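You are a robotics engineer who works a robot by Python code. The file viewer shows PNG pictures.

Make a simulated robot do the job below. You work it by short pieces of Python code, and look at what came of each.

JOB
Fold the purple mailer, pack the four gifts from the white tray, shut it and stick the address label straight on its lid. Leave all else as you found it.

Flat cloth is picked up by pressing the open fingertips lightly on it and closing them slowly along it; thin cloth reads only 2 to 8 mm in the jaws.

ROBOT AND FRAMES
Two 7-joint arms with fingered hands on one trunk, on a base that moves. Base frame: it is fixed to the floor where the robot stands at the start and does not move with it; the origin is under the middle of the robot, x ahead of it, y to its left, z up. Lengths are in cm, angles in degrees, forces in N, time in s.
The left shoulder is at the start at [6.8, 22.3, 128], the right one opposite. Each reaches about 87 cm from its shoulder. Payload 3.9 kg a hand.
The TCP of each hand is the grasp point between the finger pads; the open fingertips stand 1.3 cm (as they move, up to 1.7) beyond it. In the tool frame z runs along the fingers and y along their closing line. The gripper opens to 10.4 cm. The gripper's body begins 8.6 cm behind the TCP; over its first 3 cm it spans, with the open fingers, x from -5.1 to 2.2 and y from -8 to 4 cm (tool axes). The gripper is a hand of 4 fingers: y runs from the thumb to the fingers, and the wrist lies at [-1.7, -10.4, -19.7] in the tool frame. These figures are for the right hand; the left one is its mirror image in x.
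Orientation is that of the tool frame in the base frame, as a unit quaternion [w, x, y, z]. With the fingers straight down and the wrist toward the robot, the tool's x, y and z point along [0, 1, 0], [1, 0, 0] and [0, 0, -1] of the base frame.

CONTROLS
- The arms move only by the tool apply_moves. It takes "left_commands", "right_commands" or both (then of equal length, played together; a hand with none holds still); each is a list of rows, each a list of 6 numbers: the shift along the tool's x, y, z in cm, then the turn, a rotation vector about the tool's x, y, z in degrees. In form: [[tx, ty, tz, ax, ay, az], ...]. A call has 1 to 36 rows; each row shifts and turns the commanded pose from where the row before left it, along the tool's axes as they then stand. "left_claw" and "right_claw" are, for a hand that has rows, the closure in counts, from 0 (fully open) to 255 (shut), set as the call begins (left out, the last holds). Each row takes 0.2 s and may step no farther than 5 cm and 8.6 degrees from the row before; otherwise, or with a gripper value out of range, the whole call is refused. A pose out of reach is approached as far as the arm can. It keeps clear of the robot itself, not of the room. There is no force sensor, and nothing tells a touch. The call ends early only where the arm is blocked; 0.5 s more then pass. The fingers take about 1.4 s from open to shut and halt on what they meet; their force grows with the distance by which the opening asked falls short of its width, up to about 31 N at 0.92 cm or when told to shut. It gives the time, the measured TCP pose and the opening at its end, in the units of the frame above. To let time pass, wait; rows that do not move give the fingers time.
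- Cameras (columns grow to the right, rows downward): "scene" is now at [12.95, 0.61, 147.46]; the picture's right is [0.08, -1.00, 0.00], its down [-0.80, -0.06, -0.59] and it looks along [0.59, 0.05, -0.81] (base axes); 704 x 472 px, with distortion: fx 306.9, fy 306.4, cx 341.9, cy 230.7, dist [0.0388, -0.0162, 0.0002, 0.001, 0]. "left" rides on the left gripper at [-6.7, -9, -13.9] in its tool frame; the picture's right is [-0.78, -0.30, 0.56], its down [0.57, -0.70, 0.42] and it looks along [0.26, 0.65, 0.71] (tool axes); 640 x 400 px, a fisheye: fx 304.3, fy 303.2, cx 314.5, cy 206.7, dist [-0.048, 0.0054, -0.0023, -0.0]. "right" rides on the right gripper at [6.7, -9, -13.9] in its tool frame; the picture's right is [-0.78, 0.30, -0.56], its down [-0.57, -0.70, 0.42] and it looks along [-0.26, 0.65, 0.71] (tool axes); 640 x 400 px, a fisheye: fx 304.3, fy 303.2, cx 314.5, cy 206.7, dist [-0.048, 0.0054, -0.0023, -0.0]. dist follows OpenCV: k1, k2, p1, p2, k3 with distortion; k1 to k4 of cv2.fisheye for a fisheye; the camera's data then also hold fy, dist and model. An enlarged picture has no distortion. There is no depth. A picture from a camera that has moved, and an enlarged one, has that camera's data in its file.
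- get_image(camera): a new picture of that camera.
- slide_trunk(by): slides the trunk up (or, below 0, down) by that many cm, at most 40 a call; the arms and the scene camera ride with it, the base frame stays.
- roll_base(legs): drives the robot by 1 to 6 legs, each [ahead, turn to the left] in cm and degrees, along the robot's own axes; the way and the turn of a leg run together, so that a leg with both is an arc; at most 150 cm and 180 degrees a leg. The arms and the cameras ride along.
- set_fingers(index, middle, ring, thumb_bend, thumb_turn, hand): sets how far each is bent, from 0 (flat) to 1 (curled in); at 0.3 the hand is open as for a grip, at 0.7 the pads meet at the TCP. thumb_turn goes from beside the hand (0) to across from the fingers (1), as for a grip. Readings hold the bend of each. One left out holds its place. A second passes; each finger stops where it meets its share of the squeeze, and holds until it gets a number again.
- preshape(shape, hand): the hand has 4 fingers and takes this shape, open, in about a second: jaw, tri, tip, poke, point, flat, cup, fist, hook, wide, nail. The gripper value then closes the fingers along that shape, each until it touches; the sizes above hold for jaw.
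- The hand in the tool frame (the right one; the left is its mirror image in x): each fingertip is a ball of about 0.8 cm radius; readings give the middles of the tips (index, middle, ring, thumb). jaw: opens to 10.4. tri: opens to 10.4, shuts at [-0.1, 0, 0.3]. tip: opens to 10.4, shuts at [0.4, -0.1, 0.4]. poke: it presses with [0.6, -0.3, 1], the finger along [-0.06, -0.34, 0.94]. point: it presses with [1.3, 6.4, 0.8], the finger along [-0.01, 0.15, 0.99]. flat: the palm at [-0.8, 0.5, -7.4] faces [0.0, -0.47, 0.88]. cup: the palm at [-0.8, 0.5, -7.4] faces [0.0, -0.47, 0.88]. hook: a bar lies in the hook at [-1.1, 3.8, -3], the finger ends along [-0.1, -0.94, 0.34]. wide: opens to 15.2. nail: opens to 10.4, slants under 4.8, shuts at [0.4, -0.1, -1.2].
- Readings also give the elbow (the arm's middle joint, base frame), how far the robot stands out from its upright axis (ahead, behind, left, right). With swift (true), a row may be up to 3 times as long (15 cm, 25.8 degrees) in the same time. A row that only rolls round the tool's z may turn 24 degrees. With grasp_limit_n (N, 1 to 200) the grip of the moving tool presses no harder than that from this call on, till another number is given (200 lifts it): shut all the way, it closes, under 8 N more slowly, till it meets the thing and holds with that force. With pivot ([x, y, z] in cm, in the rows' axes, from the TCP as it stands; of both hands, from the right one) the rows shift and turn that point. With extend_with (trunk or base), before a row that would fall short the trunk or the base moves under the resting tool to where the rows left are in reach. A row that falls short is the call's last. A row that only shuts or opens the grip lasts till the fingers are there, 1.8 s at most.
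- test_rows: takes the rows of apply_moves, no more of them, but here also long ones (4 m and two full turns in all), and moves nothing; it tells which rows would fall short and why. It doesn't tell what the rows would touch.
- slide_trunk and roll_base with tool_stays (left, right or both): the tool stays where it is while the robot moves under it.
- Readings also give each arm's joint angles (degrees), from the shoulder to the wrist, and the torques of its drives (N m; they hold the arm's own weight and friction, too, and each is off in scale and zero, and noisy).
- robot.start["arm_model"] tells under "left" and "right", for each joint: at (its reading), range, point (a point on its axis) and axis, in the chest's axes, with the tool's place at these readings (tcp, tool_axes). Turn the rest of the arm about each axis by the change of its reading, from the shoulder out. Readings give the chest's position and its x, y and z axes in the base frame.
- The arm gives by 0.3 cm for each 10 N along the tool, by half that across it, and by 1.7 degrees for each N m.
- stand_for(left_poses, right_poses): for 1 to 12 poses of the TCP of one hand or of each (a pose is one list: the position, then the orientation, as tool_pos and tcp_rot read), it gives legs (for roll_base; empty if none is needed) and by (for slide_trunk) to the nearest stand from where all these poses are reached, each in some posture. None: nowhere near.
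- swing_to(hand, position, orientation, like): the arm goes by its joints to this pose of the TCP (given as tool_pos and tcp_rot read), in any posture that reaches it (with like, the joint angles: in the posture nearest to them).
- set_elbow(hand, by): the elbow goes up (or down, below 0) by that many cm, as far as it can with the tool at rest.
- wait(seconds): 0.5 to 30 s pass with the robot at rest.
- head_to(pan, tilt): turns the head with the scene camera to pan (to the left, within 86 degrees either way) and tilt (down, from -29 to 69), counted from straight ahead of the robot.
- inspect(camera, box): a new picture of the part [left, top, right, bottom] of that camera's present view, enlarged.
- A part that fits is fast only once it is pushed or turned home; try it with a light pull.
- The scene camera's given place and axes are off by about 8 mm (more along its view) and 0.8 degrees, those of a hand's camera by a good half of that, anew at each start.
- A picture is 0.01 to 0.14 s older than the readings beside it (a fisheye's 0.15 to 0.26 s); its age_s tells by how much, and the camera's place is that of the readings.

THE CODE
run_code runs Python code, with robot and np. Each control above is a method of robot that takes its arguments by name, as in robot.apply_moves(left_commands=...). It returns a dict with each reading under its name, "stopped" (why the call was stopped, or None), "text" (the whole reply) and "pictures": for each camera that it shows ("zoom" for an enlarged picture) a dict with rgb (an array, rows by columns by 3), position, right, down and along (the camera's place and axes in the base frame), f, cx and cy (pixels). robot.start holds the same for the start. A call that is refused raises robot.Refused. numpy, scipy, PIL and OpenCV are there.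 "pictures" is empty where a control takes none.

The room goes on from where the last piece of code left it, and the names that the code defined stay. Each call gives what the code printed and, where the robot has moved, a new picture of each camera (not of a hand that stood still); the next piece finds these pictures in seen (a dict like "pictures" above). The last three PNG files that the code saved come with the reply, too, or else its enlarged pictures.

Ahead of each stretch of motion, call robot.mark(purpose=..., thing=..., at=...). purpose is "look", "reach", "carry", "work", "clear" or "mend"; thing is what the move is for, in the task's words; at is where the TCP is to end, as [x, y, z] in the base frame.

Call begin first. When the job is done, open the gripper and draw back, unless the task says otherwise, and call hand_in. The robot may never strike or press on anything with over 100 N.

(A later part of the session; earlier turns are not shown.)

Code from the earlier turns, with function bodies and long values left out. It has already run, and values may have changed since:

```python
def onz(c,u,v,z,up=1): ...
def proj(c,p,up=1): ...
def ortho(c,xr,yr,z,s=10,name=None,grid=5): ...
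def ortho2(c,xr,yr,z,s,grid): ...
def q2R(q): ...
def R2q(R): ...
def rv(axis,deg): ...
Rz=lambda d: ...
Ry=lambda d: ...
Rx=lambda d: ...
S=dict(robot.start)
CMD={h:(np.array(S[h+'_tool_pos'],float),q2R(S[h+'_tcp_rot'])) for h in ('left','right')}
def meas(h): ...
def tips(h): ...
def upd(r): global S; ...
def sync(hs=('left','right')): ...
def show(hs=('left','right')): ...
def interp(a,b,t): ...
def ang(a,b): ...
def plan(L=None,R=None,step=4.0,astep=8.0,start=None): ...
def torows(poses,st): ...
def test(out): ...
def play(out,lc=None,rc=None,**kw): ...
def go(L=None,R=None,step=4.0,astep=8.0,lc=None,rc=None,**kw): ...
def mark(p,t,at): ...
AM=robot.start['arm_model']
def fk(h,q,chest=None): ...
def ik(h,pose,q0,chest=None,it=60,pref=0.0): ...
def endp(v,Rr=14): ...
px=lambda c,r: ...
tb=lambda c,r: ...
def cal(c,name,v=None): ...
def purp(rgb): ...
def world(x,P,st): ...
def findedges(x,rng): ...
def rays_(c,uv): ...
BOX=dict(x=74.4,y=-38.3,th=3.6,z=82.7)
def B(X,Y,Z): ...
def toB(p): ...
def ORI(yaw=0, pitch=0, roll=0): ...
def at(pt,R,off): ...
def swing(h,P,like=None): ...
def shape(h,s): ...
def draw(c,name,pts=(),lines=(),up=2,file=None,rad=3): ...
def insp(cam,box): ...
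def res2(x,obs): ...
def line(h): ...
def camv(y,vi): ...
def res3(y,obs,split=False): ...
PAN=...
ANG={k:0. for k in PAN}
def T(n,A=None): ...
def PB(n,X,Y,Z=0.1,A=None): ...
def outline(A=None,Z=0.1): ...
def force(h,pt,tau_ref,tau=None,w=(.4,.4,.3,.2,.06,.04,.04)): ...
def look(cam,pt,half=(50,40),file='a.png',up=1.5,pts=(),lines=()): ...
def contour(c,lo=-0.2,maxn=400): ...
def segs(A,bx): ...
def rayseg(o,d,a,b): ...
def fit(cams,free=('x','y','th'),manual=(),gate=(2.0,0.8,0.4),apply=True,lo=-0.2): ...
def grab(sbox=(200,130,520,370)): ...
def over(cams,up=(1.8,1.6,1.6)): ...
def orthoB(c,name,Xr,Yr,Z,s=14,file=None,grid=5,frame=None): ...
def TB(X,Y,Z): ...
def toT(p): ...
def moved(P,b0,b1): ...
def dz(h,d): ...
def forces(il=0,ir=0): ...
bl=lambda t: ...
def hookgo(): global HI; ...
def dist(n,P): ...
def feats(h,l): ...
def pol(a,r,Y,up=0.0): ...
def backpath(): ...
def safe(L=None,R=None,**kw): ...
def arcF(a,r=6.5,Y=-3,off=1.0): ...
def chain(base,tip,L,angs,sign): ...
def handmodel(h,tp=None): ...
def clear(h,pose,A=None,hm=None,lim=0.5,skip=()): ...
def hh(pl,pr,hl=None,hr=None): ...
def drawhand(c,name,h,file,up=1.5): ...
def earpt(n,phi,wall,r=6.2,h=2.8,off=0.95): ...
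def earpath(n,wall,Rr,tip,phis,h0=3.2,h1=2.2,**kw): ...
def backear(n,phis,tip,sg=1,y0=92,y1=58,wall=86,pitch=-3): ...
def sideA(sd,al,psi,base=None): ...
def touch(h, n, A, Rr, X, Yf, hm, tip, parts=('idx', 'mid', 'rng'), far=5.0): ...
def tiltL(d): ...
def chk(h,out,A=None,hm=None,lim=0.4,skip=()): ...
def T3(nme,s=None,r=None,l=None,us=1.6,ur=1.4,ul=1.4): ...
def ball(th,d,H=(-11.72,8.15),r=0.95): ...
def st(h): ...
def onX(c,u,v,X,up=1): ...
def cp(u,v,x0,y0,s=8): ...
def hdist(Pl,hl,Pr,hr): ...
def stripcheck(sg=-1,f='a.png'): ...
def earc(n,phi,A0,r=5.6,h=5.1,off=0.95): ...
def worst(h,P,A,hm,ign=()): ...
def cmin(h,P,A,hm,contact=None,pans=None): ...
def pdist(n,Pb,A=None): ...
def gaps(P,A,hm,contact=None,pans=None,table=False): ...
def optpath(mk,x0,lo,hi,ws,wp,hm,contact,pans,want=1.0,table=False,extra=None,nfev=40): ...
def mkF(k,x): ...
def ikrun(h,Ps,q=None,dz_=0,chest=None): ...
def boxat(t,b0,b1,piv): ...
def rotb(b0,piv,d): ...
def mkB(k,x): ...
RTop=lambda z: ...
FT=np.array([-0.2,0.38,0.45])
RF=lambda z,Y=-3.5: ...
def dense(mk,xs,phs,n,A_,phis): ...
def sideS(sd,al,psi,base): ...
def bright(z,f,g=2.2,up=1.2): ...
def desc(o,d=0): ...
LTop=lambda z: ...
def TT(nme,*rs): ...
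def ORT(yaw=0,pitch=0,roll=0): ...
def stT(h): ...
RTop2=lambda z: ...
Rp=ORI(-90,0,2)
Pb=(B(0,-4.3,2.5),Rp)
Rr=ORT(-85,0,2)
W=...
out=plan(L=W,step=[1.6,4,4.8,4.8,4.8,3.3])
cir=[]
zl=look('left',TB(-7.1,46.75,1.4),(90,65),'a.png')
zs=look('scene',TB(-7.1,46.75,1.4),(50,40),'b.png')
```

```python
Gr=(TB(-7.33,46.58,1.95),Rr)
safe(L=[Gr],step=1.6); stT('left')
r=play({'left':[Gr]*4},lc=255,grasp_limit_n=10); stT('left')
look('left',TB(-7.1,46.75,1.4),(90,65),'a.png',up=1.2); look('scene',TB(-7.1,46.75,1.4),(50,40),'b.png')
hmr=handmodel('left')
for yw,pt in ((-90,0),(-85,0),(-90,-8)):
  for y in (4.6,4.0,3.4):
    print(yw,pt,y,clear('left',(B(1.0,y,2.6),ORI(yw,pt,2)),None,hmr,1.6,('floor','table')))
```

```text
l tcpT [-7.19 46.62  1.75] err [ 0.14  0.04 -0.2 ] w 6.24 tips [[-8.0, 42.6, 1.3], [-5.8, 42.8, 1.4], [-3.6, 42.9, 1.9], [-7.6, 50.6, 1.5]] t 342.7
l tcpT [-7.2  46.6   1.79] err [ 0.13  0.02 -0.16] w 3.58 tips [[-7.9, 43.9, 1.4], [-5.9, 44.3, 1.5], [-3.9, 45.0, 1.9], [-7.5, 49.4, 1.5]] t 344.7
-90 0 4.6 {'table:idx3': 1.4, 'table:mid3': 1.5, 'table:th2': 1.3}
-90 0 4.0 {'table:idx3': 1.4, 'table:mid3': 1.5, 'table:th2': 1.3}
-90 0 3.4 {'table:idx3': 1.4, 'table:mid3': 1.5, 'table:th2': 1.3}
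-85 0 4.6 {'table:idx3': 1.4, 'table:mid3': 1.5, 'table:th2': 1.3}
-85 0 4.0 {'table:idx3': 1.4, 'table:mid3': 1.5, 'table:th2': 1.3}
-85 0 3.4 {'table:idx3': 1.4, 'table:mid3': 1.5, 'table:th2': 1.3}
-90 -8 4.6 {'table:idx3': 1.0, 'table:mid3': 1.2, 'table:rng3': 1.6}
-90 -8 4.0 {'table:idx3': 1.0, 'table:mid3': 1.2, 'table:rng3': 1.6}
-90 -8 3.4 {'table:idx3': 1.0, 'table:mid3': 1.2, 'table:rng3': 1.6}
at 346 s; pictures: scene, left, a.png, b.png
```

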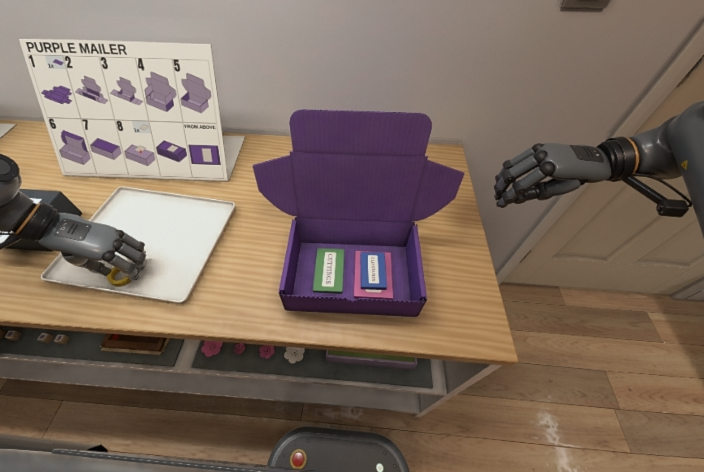

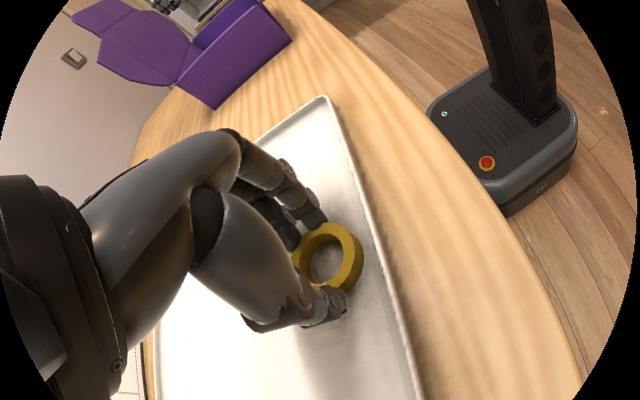

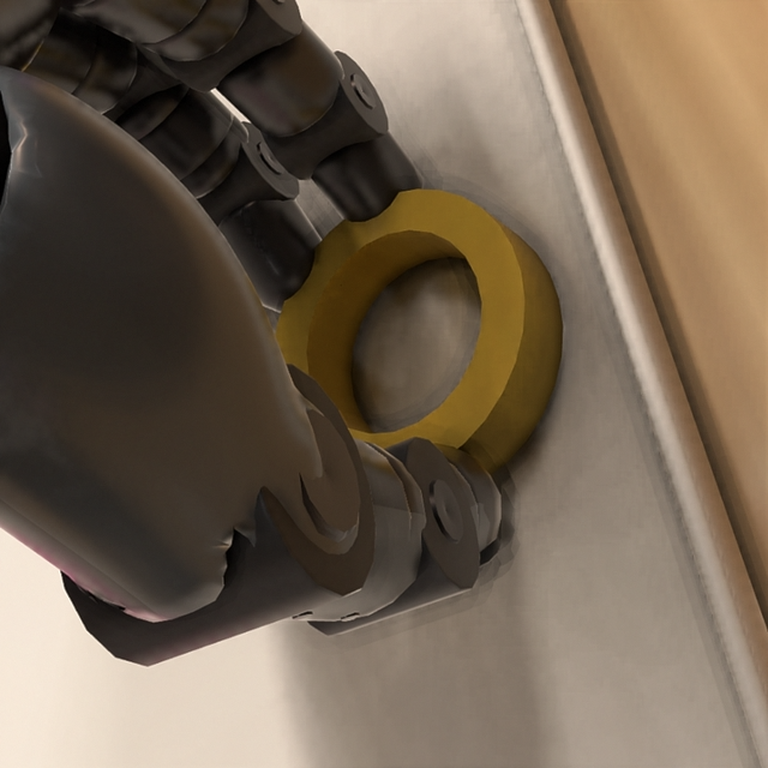

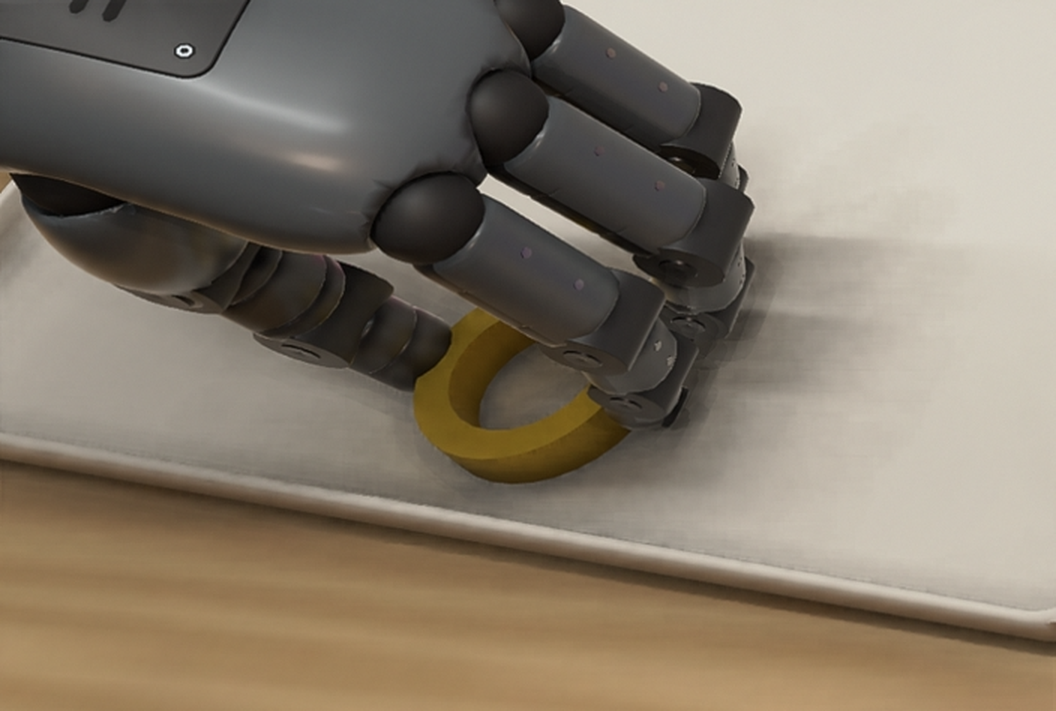

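```python
Rq=ORI(-88,0,2)
W=[(TB(-7.2,46.2,4.2),Rr),(TB(-6.6,40,9.5),Rr),(TB(-5,22,12.2),ORT(-86,0,2)),(B(0.3,9,12.2),Rq),(B(1.0,5.0,9.0),Rq),(B(1.1,4.5,3.7),Rq)]
out=plan(L=W,step=[2.4,4.2,4.8,4.6,3,2.8]); print(test(out)[:100]); chk('left',out,hm=hmr,lim=1.2)
mark('carry','yellow ring gift',B(1.1,4.5,2.7))
r=play(out); st('left')
look('scene',B(0,3,3),(60,45),'b.png')
```

```text
every row is in reach
left fingertips at the last pose, as now bent (base frame): [[71.6, -35.8, 85.
l tcp [1.09 4.4  3.53] err [-0.01 -0.1  -0.17] w 3.49 tips [[0.3, 1.9, 3.1], [2.3, 2.1, 3.3], [4.3, 2.6, 3.6], [1.0, 7.2, 3.2]]
at 351 s; pictures: scene, left, b.png
```

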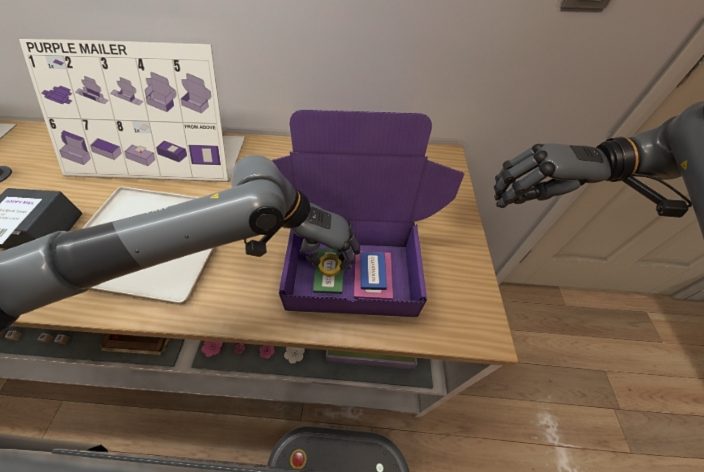

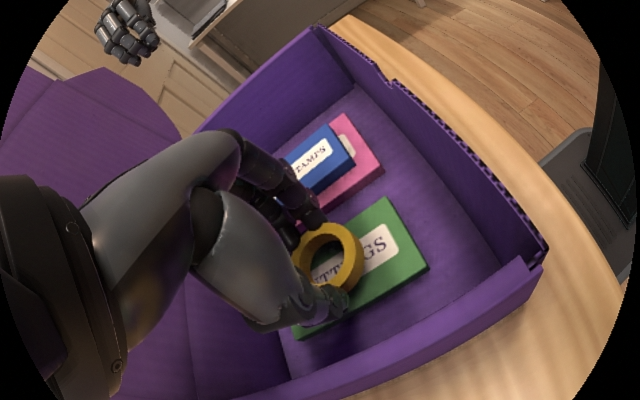

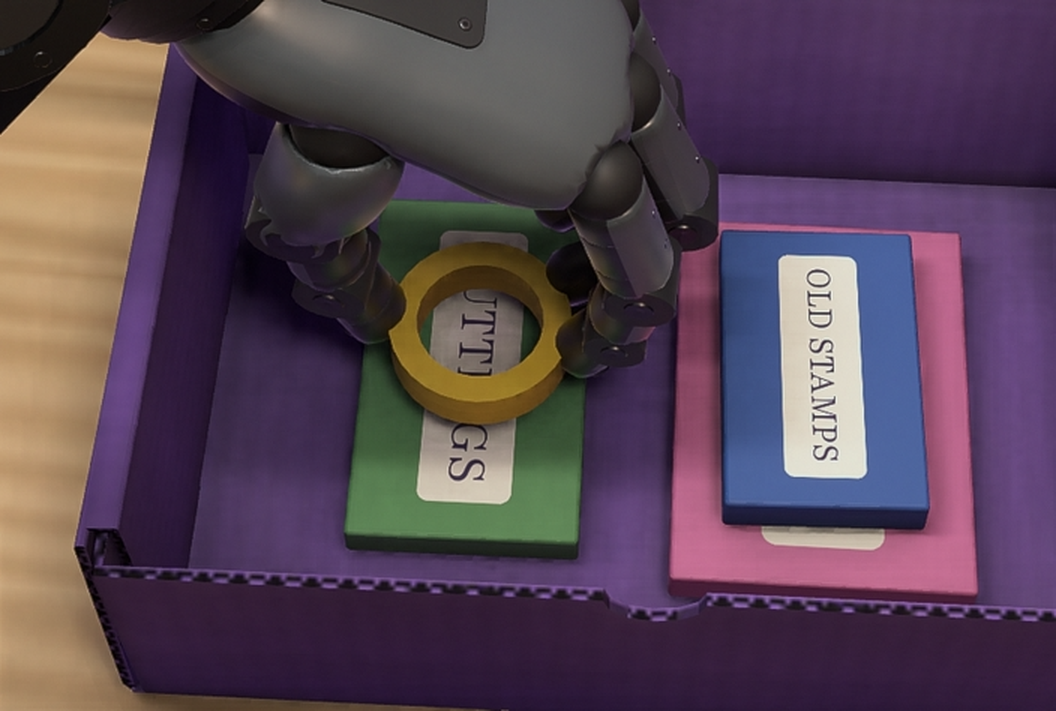

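```python
Pr=(B(1.1,4.55,2.65),Rq)
safe(L=[Pr],step=1.2); st('left')
mark('clear','yellow ring gift',B(0,5,12))
r=play({'left':[Pr]*3},lc=112); st('left')
look('scene',B(0,3,3),(60,45),'b.png')
for k,v in PAN.items(): print(k,v)
```

```text
l tcp [1.08 4.42 2.55] err [-0.02 -0.13 -0.1 ] w 3.44 tips [[0.3, 1.9, 2.2], [2.3, 2.2, 2.2], [4.3, 2.6, 2.6], [1.0, 7.2, 2.2]]
l tcp [1.11 4.34 2.49] err [ 0.01 -0.21 -0.16] w 5.82 tips [[0.2, 0.6, 2.1], [2.3, 0.6, 2.2], [4.4, 0.8, 2.6], [1.0, 8.2, 2.2]]
floor (None, None, None, [(7.92, 12.33), (7.92, -12.33), (-7.92, -12.33), (-7.92, 12.33)])
F ('floor', (-7.92, 0), (0, 1, 0), [(-7.92, 12.16), (-15.75, 12.16), (-15.75, 1.08), (-14.9, 0.7), (-14.65, 0), (-14.9, -0.7), (-15.75, -1.08), (-15.75, -12.16), (-7.92, -12.16)])
B ('floor', (7.92, 0), (0, -1, 0), [(7.92, 12.07), (15.66, 12.07), (15.66, -12.07), (7.92, -12.07)])
lid ('B', (15.66, 0), (0, -1, 0), [(15.66, 11.25), (31.05, 11.25), (31.05, -11.25), (15.66, -11.25)])
tuck ('lid', (31.05, 0), (0, -1, 0), [(31.05, 10.72), (36.7, 10.72), (37.8, 10.3), (38.22, 9.2), (38.22, -9.2), (37.8, -10.3), (36.7, -10.72), (31.05, -10.72)])
FeL ('F', (0, 12.1), (1, 0, 0), [(-8.1, 12.1), (-15.58, 12.1), (-15.2, 17.1), (-13.93, 19.55), (-8.45, 19.55), (-8.18, 19.3)])
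BeL ('B', (0, 12.05), (1, 0, 0), [(8.1, 12.05), (15.5, 12.05), (15.05, 17.07), (13.83, 19.48), (8.5, 19.48), (8.22, 19.2)])
OL ('floor', (0, 12.33), (1, 0, 0), [(8.0, 12.33), (8.0, 20.25), (-8.0, 20.25), (-8.0, 12.33)])
SL ('OL', (0, 20.25), (1, 0, 0), [(7.58, 20.25), (7.58, 20.88), (-7.58, 20.88), (-7.58, 20.25)])
IL ('SL', (0, 20.88), (1, 0, 0), [(7.58, 20.88), (7.28, 28.5), (5.6, 28.5), (5.55, 28.76), (2.75, 28.76), (2.7, 28.5), (-2.7, 28.5), (-2.75, 28.76), (-5.55, 28.76), (-5.6, 28.5), (-7.28, 28.5), (-7.58, 20.88)])
flL ('lid', (0, 11.2), (1, 0, 0), [(15.95, 11.25), (16.17, 12.54), (17.0, 14.0), (19.0, 15.91), (22.2, 18.07), (27.95, 18.07), (30.4, 11.25)])
FeR ('F', (0, -12.1), (-1, 0, 0), [(-8.1, -12.1), (-15.58, -12.1), (-15.2, -17.1), (-13.93, -19.55), (-8.45, -19.55), (-8.18, -19.3)])
BeR ('B', (0, -12.05), (-1, 0, 0), [(8.1, -12.05), (15.5, -12.05), (15.05, -17.07), (13.83, -19.48), (8.5, -19.48), (8.22, -19.2)])
OR ('floor', (0, -12.33), (-1, 0, 0), [(8.0, -12.33), (8.0, -20.25), (-8.0, -20.25), (-8.0, -12.33)])
SR ('OR', (0, -20.25), (-1, 0, 0), [(7.58, -20.25), (7.58, -20.88), (-7.58, -20.88), (-7.58, -20.25)])
IR ('SR', (0, -20.88), (-1, 0, 0), [(7.58, -20.88), (7.28, -28.5), (5.6, -28.5), (5.55, -28.76), (2.75, -28.76), (2.7, -28.5), (-2.7, -28.5), (-2.75, -28.76), (-5.55, -28.76), (-5.6, -28.5), (-7.28, -28.5), (-7.58, -20.88)])
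flR ('lid', (0, -11.2), (-1, 0, 0), [(15.95, -11.25), (16.17, -12.54), (17.0, -14.0), (19.0, -15.91), (22.2, -18.07), (27.95, -18.07), (30.4, -11.25)])
at 356 s; pictures: scene, left, b.png
```

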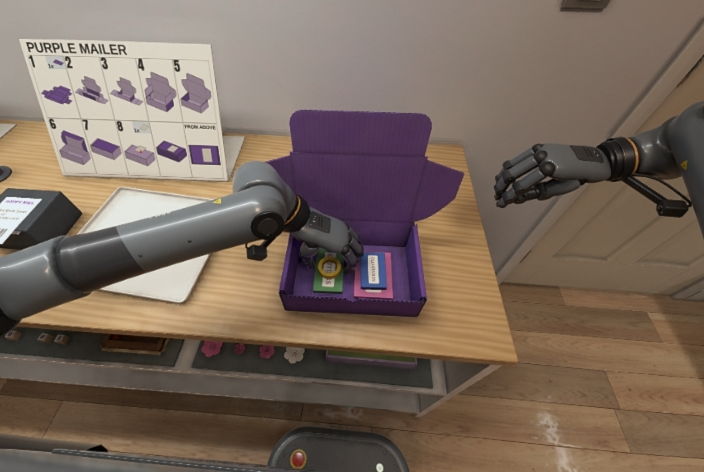

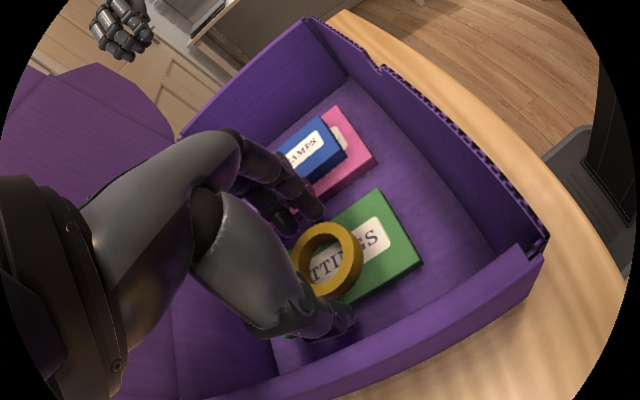

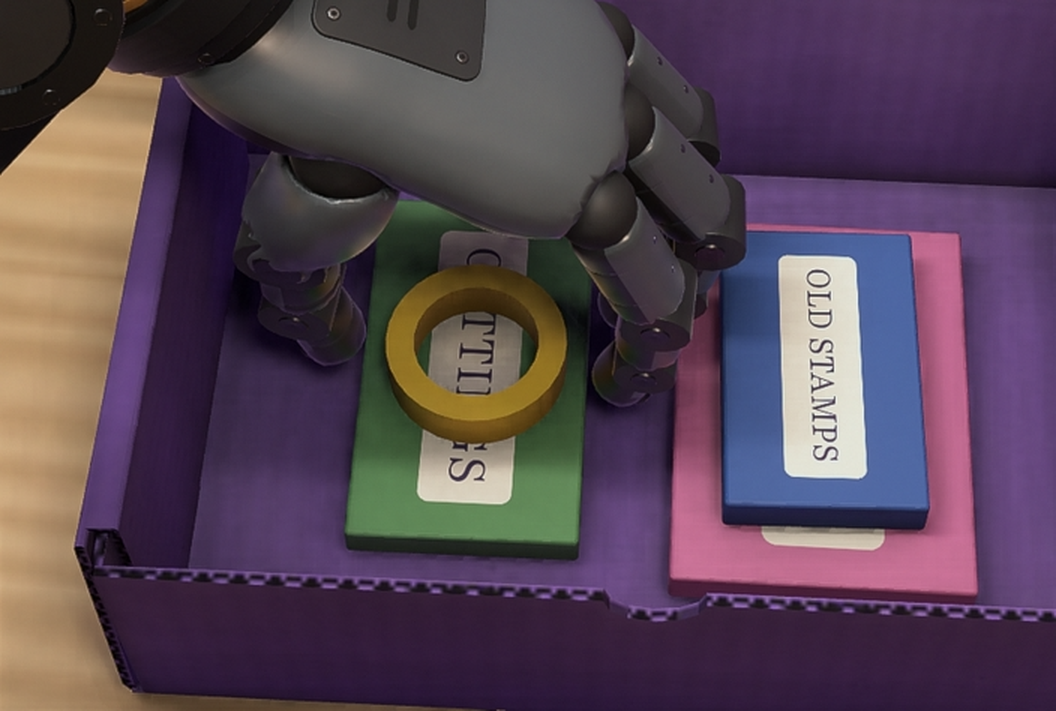

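```python
JO=[[1.2,5.9,0.3],[-1.1,6,0.4],[-3.5,6,0],[0,-6,0.1]]
print(np.round(chain((1.2,2.9,-8.0),np.array(JO[0]),(4.75,2.6,1.65),lambda b:(120*b,90*b),-1),2))
print(AM['left']['range'],AM['right']['range'])
print(S['left_joint angles'],S['right_joint angles'],S['chest position'],S['trunk travel left (down, up)'])
st('right')
hJ={'right':handmodel('right',JO),'left':handmodel('left',[[-t[0],t[1],t[2]] for t in JO])}
IT={'right':np.array(JO[0]),'left':np.array(JO[0])*[-1,1,1]}
for h,sg in (('left',1),('right',-1)):
  for dz in (0,8,14):
    Ps=[at(B(12,sg*19,18),ORI(-sg*20,55),IT[h]),at(B(5,sg*13.5,18),ORI(-sg*20,55),IT[h]),at(B(4.5,sg*11.6,18),ORI(-sg*30,50),IT[h]),at(B(-2,sg*11.6,10.4),ORI(-sg*40,40),IT[h])]
    print(h,dz,ikrun(h,Ps,dz_=dz))
for dz in (0,8,14):
  for yw in (0,-25):
    Ps=[at(B(-7.5,0,21.5),ORI(yw,45),IT['left']),at(B(-9.5,0,17.5),ORI(yw,45),IT['left']),at(B(-7,0,11),ORI(yw,45),IT['left'])]
    print('tuck',dz,yw,ikrun('left',Ps,dz_=dz))
  print('hold',dz,ikrun('right',[at(B(9.8,-2,6.3),ORI(90,35,10),FT),at(B(9.8,-2,6.3),ORI(70,35,10),FT)],dz_=dz))
```

```text
[[ 1.2   2.9  -8.  ]
 [ 1.2   5.26 -3.88]
 [ 1.2   5.87 -1.35]
 [ 1.2   5.9   0.3 ]]
[[-66.0, 170.0], [-23.0, 147.0], [-147.0, 147.0], [2.0, 144.0], [-164.0, 164.0], [-115.0, 115.0], [-172.0, 172.0]] [[-66.0, 170.0], [-23.0, 147.0], [-147.0, 147.0], [2.0, 144.0], [-164.0, 164.0], [-115.0, 115.0], [-172.0, 172.0]]
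[33.9, 53.1, -52.4, 121.3, 72.1, -57.7, -25.9] [21.1, 50.6, 1.9, 89.7, 123.0, -93.6, -68.5] [27.3, -40.05, 119.6] [-64.8, 29.2]
r tcp [  6.82 -25.52  17.  ] err [ 0.02  0.05 -0.15] w 0.01 tips [[6.1, -24.8, 17.0], [7.9, -24.8, 16.9], [9.8, -25.1, 17.1], [7.0, -25.4, 17.0]]
left 0 [([-23, 28, -12, 128, 14, -7, 8], 0.0, 16, 35), ([-35, 21, -21, 134, -17, -2, 24], 0.0, 10, 30), ([-29, 40, -19, 133, -28, -2, 52], 0.0, 11, 29), ([-38, 50, -17, 129, -39, 10, 65], 0.0, 15, 30)]
left 8 [([-22, 28, -15, 119, 33, 3, -12], 0.0, 25, 40), ([-35, 20, -22, 126, 15, 5, -9], 0.0, 18, 36), ([-30, 34, -24, 127, 7, 3, 9], 0.0, 17, 35), ([-33, 49, -28, 123, 3, 9, 18], 0.0, 21, 36)]
left 14 [([-19, 32, -22, 109, 40, 14, -17], 0.0, 35, 45), ([-31, 25, -26, 118, 35, 14, -25], 0.0, 26, 41), ([-27, 36, -27, 120, 34, 8, -17], 0.0, 24, 40), ([-25, 52, -37, 117, 36, 13, -12], 0.0, 27, 41)]
right 0 [([-20, 23, -6, 131, 47, -16, -25], 0.0, 13, 36), ([-33, 21, -19, 139, 19, -9, -9], 0.0, 5, 30), ([-27, 42, -20, 137, 5, -6, 20], 0.0, 7, 30), ([-34, 58, -21, 132, -11, 6, 41], 0.0, 12, 31)]
right 8 [([-21, 24, -6, 121, 85, -11, -63], 0.0, 23, 41), ([-33, 24, -15, 132, 78, -4, -64], 0.0, 12, 37), ([-31, 22, -10, 133, 73, -20, -56], 0.0, 11, 36), ([-35, 34, -9, 130, 89, -26, -68], 0.0, 14, 37)]
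right 14 [([-19, 12, 2, 110, 104, -24, -90], 0.0, 34, 46), ([-33, 7, -4, 121, 105, -24, -98], 0.0, 23, 42), ([-29, 21, -9, 123, 96, -21, -80], 0.0, 21, 41), ([-32, 27, -9, 119, 99, -31, -84], 0.0, 25, 42)]
tuck 0 0 [([-38, 17, -67, 135, -98, -53, 71], 0.0, 9, 25), ([-38, 23, -66, 131, -102, -56, 82], 0.0, 13, 27), ([-33, 23, -61, 121, -100, -55, 92], 0.0, 23, 32)]
tuck 0 -25 [([-43, 32, -51, 144, -66, -23, 54], 4.6, 0, 21), ([-43, 40, -47, 142, -88, -23, 85], 0.0, 2, 21), ([-35, 39, -43, 130, -97, -22, 103], 0.0, 14, 28)]
hold 0 [([34, 28, -24, 80, 109, -78, -67], 0.0, 37, 56), ([21, 34, -24, 100, 98, -56, -51], 0.0, 44, 50)]
tuck 8 0 [([-41, 19, -58, 125, -106, -47, 90], 0.0, 19, 30), ([-40, 22, -58, 119, -109, -51, 99], 0.0, 25, 33), ([-33, 20, -55, 107, -109, -52, 108], 0.0, 33, 39)]
tuck 8 -25 [([-59, 11, -45, 136, -51, 1, 27], 0.0, 7, 26), ([-64, 9, -43, 131, -41, 9, 14], 0.0, 2, 29), ([-54, 6, -39, 120, -26, 11, 4], 0.0, 12, 35)]
hold 8 [([34, 23, -25, 65, 107, -79, -79], 0.0, 36, 59), ([19, 28, -24, 88, 99, -57, -65], 0.0, 51, 54)]
tuck 14 0 [([-64, 2, -55, 133, 56, 23, -90], 0.0, 2, 35), ([-42, 20, -59, 129, 76, 48, -94], 0.0, 15, 38), ([-35, 17, -56, 116, 76, 48, -85], 0.0, 28, 44)]
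tuck 14 -25 [([-58, 8, -42, 128, -30, 6, 7], 0.0, 8, 31), ([-58, 9, -42, 123, -18, 12, -5], 0.0, 8, 35), ([-48, 7, -38, 110, -8, 15, -11], 0.0, 18, 41)]
hold 14 [([38, 17, -25, 47, 105, -81, -91], 0.0, 34, 63), ([20, 23, -24, 76, 101, -58, -76], 0.0, 46, 57)]
at 356 s; pictures: none, as the robot has not moved
```

```python
mark('clear','yellow ring gift',B(1.1,4.5,10.6))
z0=S['chest position'][2]
r=upd(robot.slide_trunk(by=8))
print(r['text'][:200]); print(S['chest position'][2]-z0)
for h in CMD: CMD[h]=(CMD[h][0]+[0,0,8.0],CMD[h][1])
st('left'); st('right')
C=grab((215,105,505,360)); fit(C[:1]+C[1:],free=('x','y','th','F','B','lid','tuck','flL','flR'),lo=-0.04); print(BOX,{k:round(v,1) for k,v in ANG.items()}); over(C)
```

```text
clock: 357.6
left_tool_pos: [72.31, -33.21, 92.4]
left_tcp_rot: [0.0, 0.998, 0.054, 0.016]
left_gripper_width: 5.82
left_shape: jaw
left_bend: [0.48, 0.47, 0.48, 0.48, 1.0]
left_fingertips: [[-1.07, 3
7.930000000000007
l tcp [ 1.12  4.36 10.4 ] err [ 0.02 -0.19 -0.25] w 5.82 tips [[0.2, 0.7, 10.0], [2.3, 0.7, 10.1], [4.4, 0.8, 10.5], [1.0, 8.2, 10.1]]
r tcp [  7.01 -25.56  24.94] err [ 0.21  0.01 -0.21] w 0.01 tips [[6.3, -24.9, 24.9], [8.1, -24.9, 24.8], [10.0, -25.2, 25.0], [7.2, -25.5, 25.0]]
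fit {'x': 71.6, 'y': -37.78, 'th': 5.11, 'F': 84.7, 'B': 85.88, 'lid': -0.04, 'tuck': -4.83, 'flL': -2.01, 'flR': -0.54} n [(214, 400), (283, 400), (215, 400)] rms 0.15 
{'x': 71.59686454044741, 'y': -37.776818611721815, 'th': 5.107609886103961, 'z': 82.0} {'floor': 0.0, 'F': 84.7, 'B': 85.9, 'lid': -0.0, 'tuck': -4.8, 'FeL': 90, 'BeL': 90, 'OL': 90, 'SL': 85, 'IL': 95, 'flL': -2.0, 'FeR': 90, 'BeR': 90, 'OR': 90, 'SR': 82, 'IR': 97, 'flR': -0.5}
at 358 s; pictures: scene, right, left, a.png, b.png, c.png
```

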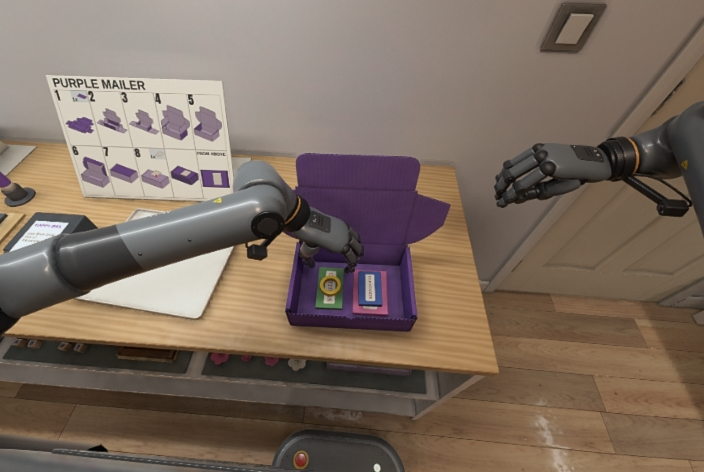

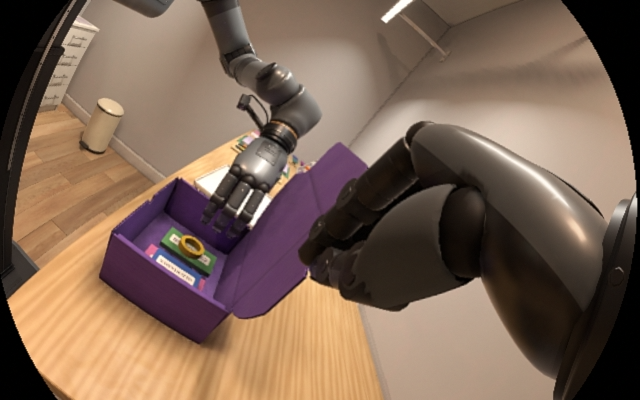

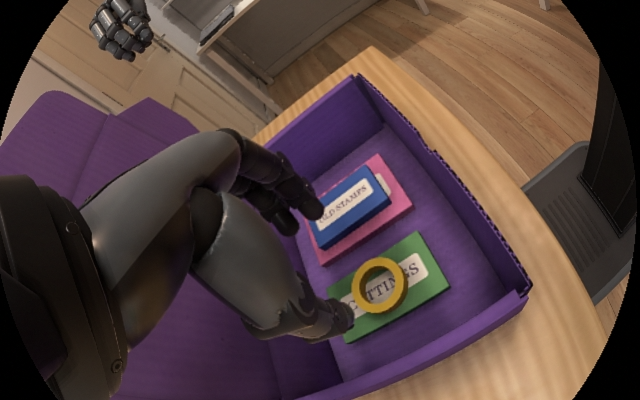

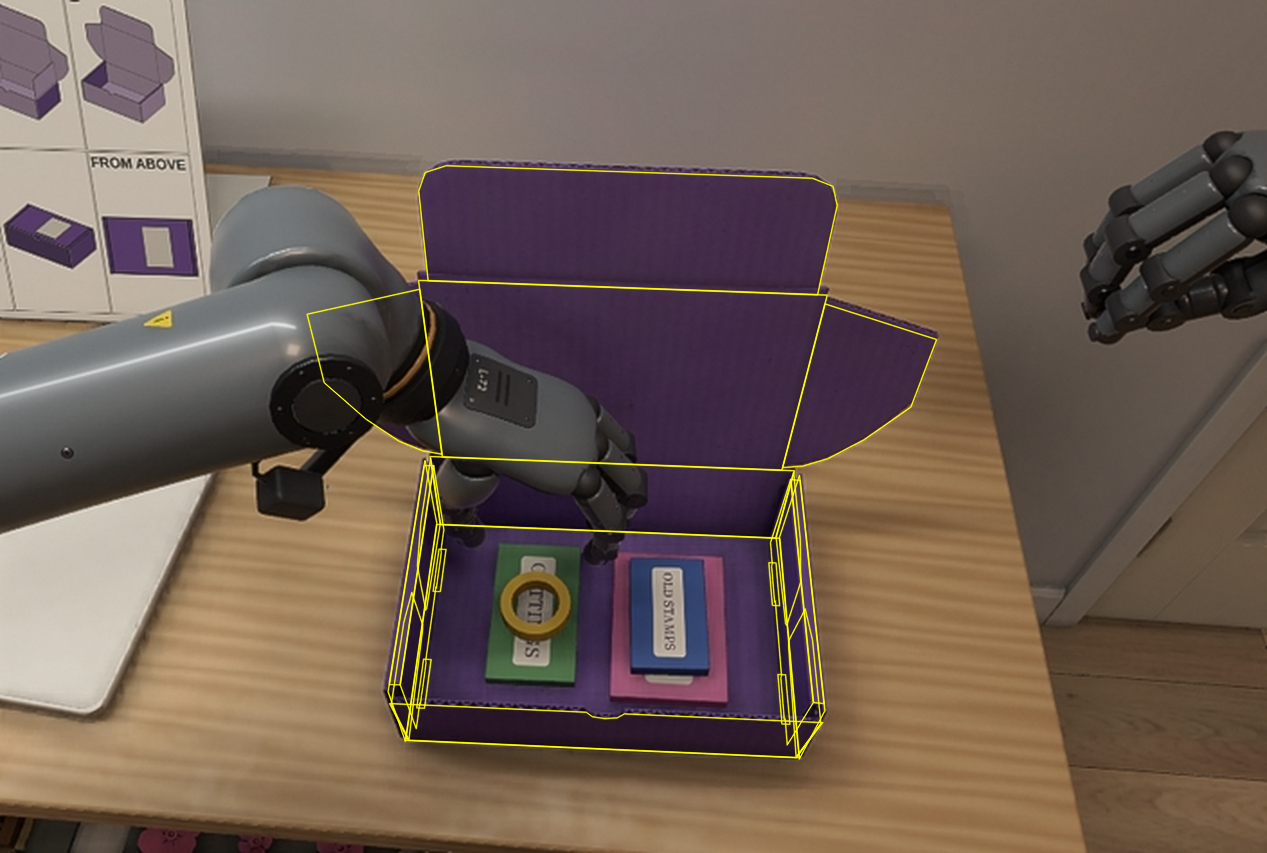

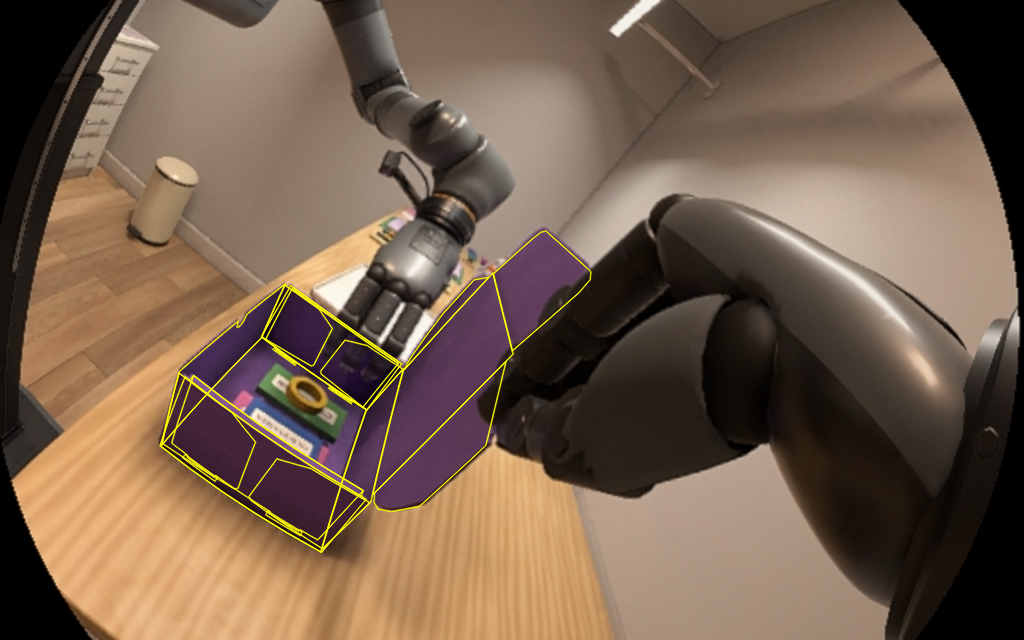

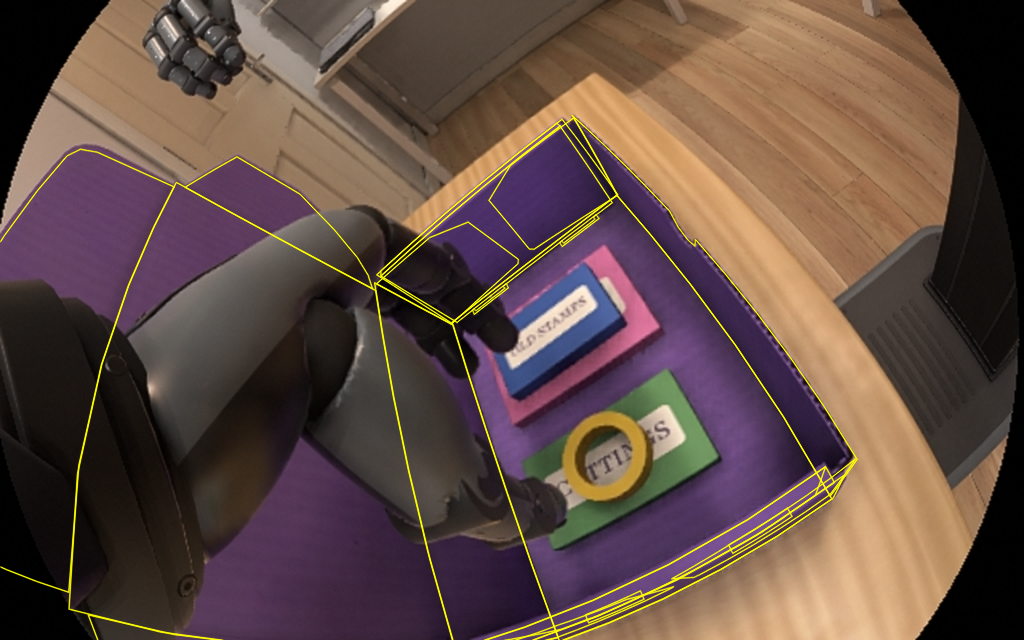

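```python
ANG.update(flL=0,flR=0,tuck=-2)
SG={'left':1,'right':-1}; FL={'left':'flL','right':'flR'}
CT={h:np.array([IT[h][0],5.72,-2.0]) for h in IT}
def edgepose(h,al,gam=20,pit=55,s=11.3,off=(0,0),A0=None):
    sg=SG[h]; A=dict(A0 or ANG); A[FL[h]]=al
    E=PB(FL[h],15.66+s,sg*18.07,0.1,A); g=np.radians(gam)
    P=E+0.95*np.array([np.sin(g),sg*np.cos(g),0])+[off[0],sg*off[1],0]
    return at(B(*P),ORI(-sg*gam,pit),CT[h])
def tippose(h,al,r,s,lid=None,gam=20,pit=55,A0=None):
    sg=SG[h]; A=dict(A0 or ANG); A[FL[h]]=al
    if lid is not None: A['lid']=lid
    return at(B(*PB(FL[h],15.66+s,sg*(11.2+r),-0.82,A)),ORI(-sg*gam,pit),IT[h])
def tipB(h,P): return np.round(toB(P[0]+P[1]@IT[h]),2)
for al in (0,30,60,70,75): 
    P=edgepose('left',al); A=dict(ANG,flL=al); R_,t_=T('flL',A); print(al,tipB('left',P),np.round((tipB('left',P)-t_)@R_-[15.66,11.2,0],2))
Pre={h:edgepose(h,0,off=(1.2,1.6)) for h in IT}
WL=[at(B(1.5,6,14.5),ORI(-70,15,2),IT['left']),at(B(4,16,17.5),ORI(-42,38),IT['left']),at(B(7.5,21.5,18),ORI(-25,52),IT['left']),Pre['left']]
WR=[at(B(8,-23,25.5),ORI(72,40),IT['right']),at(B(9,-23,22),ORI(45,48),IT['right']),at(B(10.5,-22,19.5),ORI(27,53),IT['right']),Pre['right']]
out=plan(L=WL,R=WR,step=4.5); print(test(out)[:300],len(out['left']))
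for h in IT: chk(h,out,hm=hJ[h],lim=1.3); print(ikrun(h,out[h][::3]))
```

```text
0 [11.49 18.28 17.92] [10.29  7.08 -2.17]
30 [ 8.06 17.36 18.17] [10.29  5.92 -1.97]
60 [ 5.55 14.85 18.35] [10.29  5.01 -1.22]
70 [ 5.05 13.76 18.39] [10.29  4.81 -0.87]
75 [ 4.87 13.19 18.4 ] [10.29  4.73 -0.69]
every row is in reach
left fingertips at the last pose, as now bent (base frame): [[81.4, -16.4, 97.8], [82.0, -14.4, 97.9], [82.2, -12.2, 98.1], [77.4, -14.4, 91.8]]
right fingertips at the last pose, as now bent (base frame): [[83.6, -58.1, 95.5], [84.4, -59.7, 95.3], [84.8, -61.6, 95.5], [83.5, - 13
[([17, 50, 4, 92, 123, -89, -69], 0.0, 26, 52), ([4, 48, 10, 99, 120, -73, -69], 0.0, 42, 50), ([-9, 41, 12, 110, 115, -54, -68], 0.0, 34, 46), ([-18, 33, 8, 119, 105, -33, -68], 0.0, 25, 42), ([-19, 26, -4, 119, 92, -13, -66], 0.0, 25, 42)]
l 6 {'flL:rng3': 1.2}
[([26, 59, -46, 126, 72, -52, -24], 0.0, 18, 39), ([0, 70, -27, 134, 73, -31, -23], 0.0, 10, 36), ([-21, 71, -17, 135, 66, -7, -18], 0.0, 9, 35), ([-30, 52, -14, 129, 48, 5, -13], 0.0, 15, 37), ([-22, 29, -14, 120, 42, 2, -20], 0.0, 24, 41)]
at 360 s; pictures: scene
```

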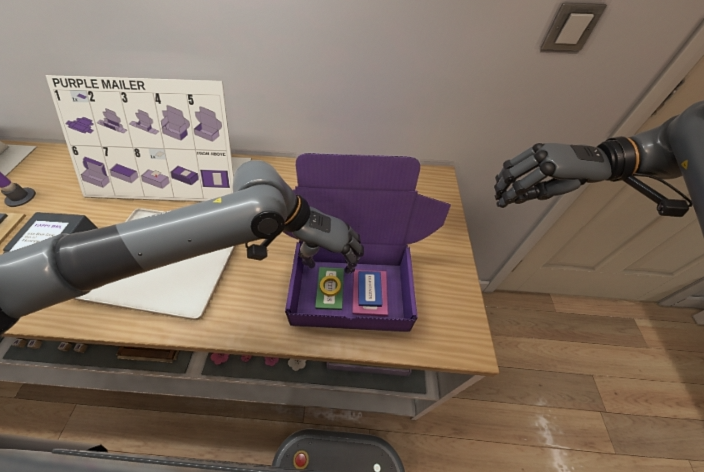

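```python
WL[1]=at(B(3.2,16,17.7),ORI(-42,38),IT['left'])
mark('reach','side flaps of the mailer lid',Pre['left'][0])
safe(L=WL,R=WR,step=4.5,lc=0,rc=0); st('left'); st('right')
print(S['left_fingertips'],S['right_fingertips'],S['left_joint angles'],S['right_joint angles'])
SB4=(225,115,485,355)
C=grab(SB4); fit(C,free=('x','y','th','F','B','lid','tuck','flL','flR'),lo=-0.04); over(C)
```

```text
l tcp [ 9.64 22.27 13.04] err [-0.04  0.01 -0.22] w 9.38 tips [[12.6, 19.9, 17.6], [13.6, 21.9, 17.7], [14.1, 24.4, 17.9], [6.4, 23.5, 8.1]]
r tcp [  9.67 -22.17  13.15] err [-0.02  0.08 -0.11] w 10.4 tips [[12.7, -19.8, 17.8], [13.6, -21.9, 17.8], [14.1, -24.3, 18.1], [6.5, -23.3, 8.1]]
[[-1.23, 5.83, 0.3], [1.06, 5.98, 0.47], [3.55, 5.97, 0.06], [0.01, -6.02, 0.04]] [[1.14, 5.92, 0.33], [-1.1, 6.02, 0.42], [-3.47, 6.03, -0.07], [0.07, -6.07, 0.14]] [-22.0, 29.8, -13.5, 120.7, 52.2, 1.5, -29.7] [-18.6, 24.1, -3.3, 119.1, 88.8, -14.4, -64.9]
fit {'x': 72.24, 'y': -37.75, 'th': 4.95, 'F': 90.84, 'B': 88.46, 'lid': -2.2, 'tuck': -6.51, 'flL': 0.67, 'flR': -0.17} n [(246, 400), (399, 400), (246, 400)] rms 0.13
at 364 s; pictures: scene, right, left, a.png, b.png, c.png
```

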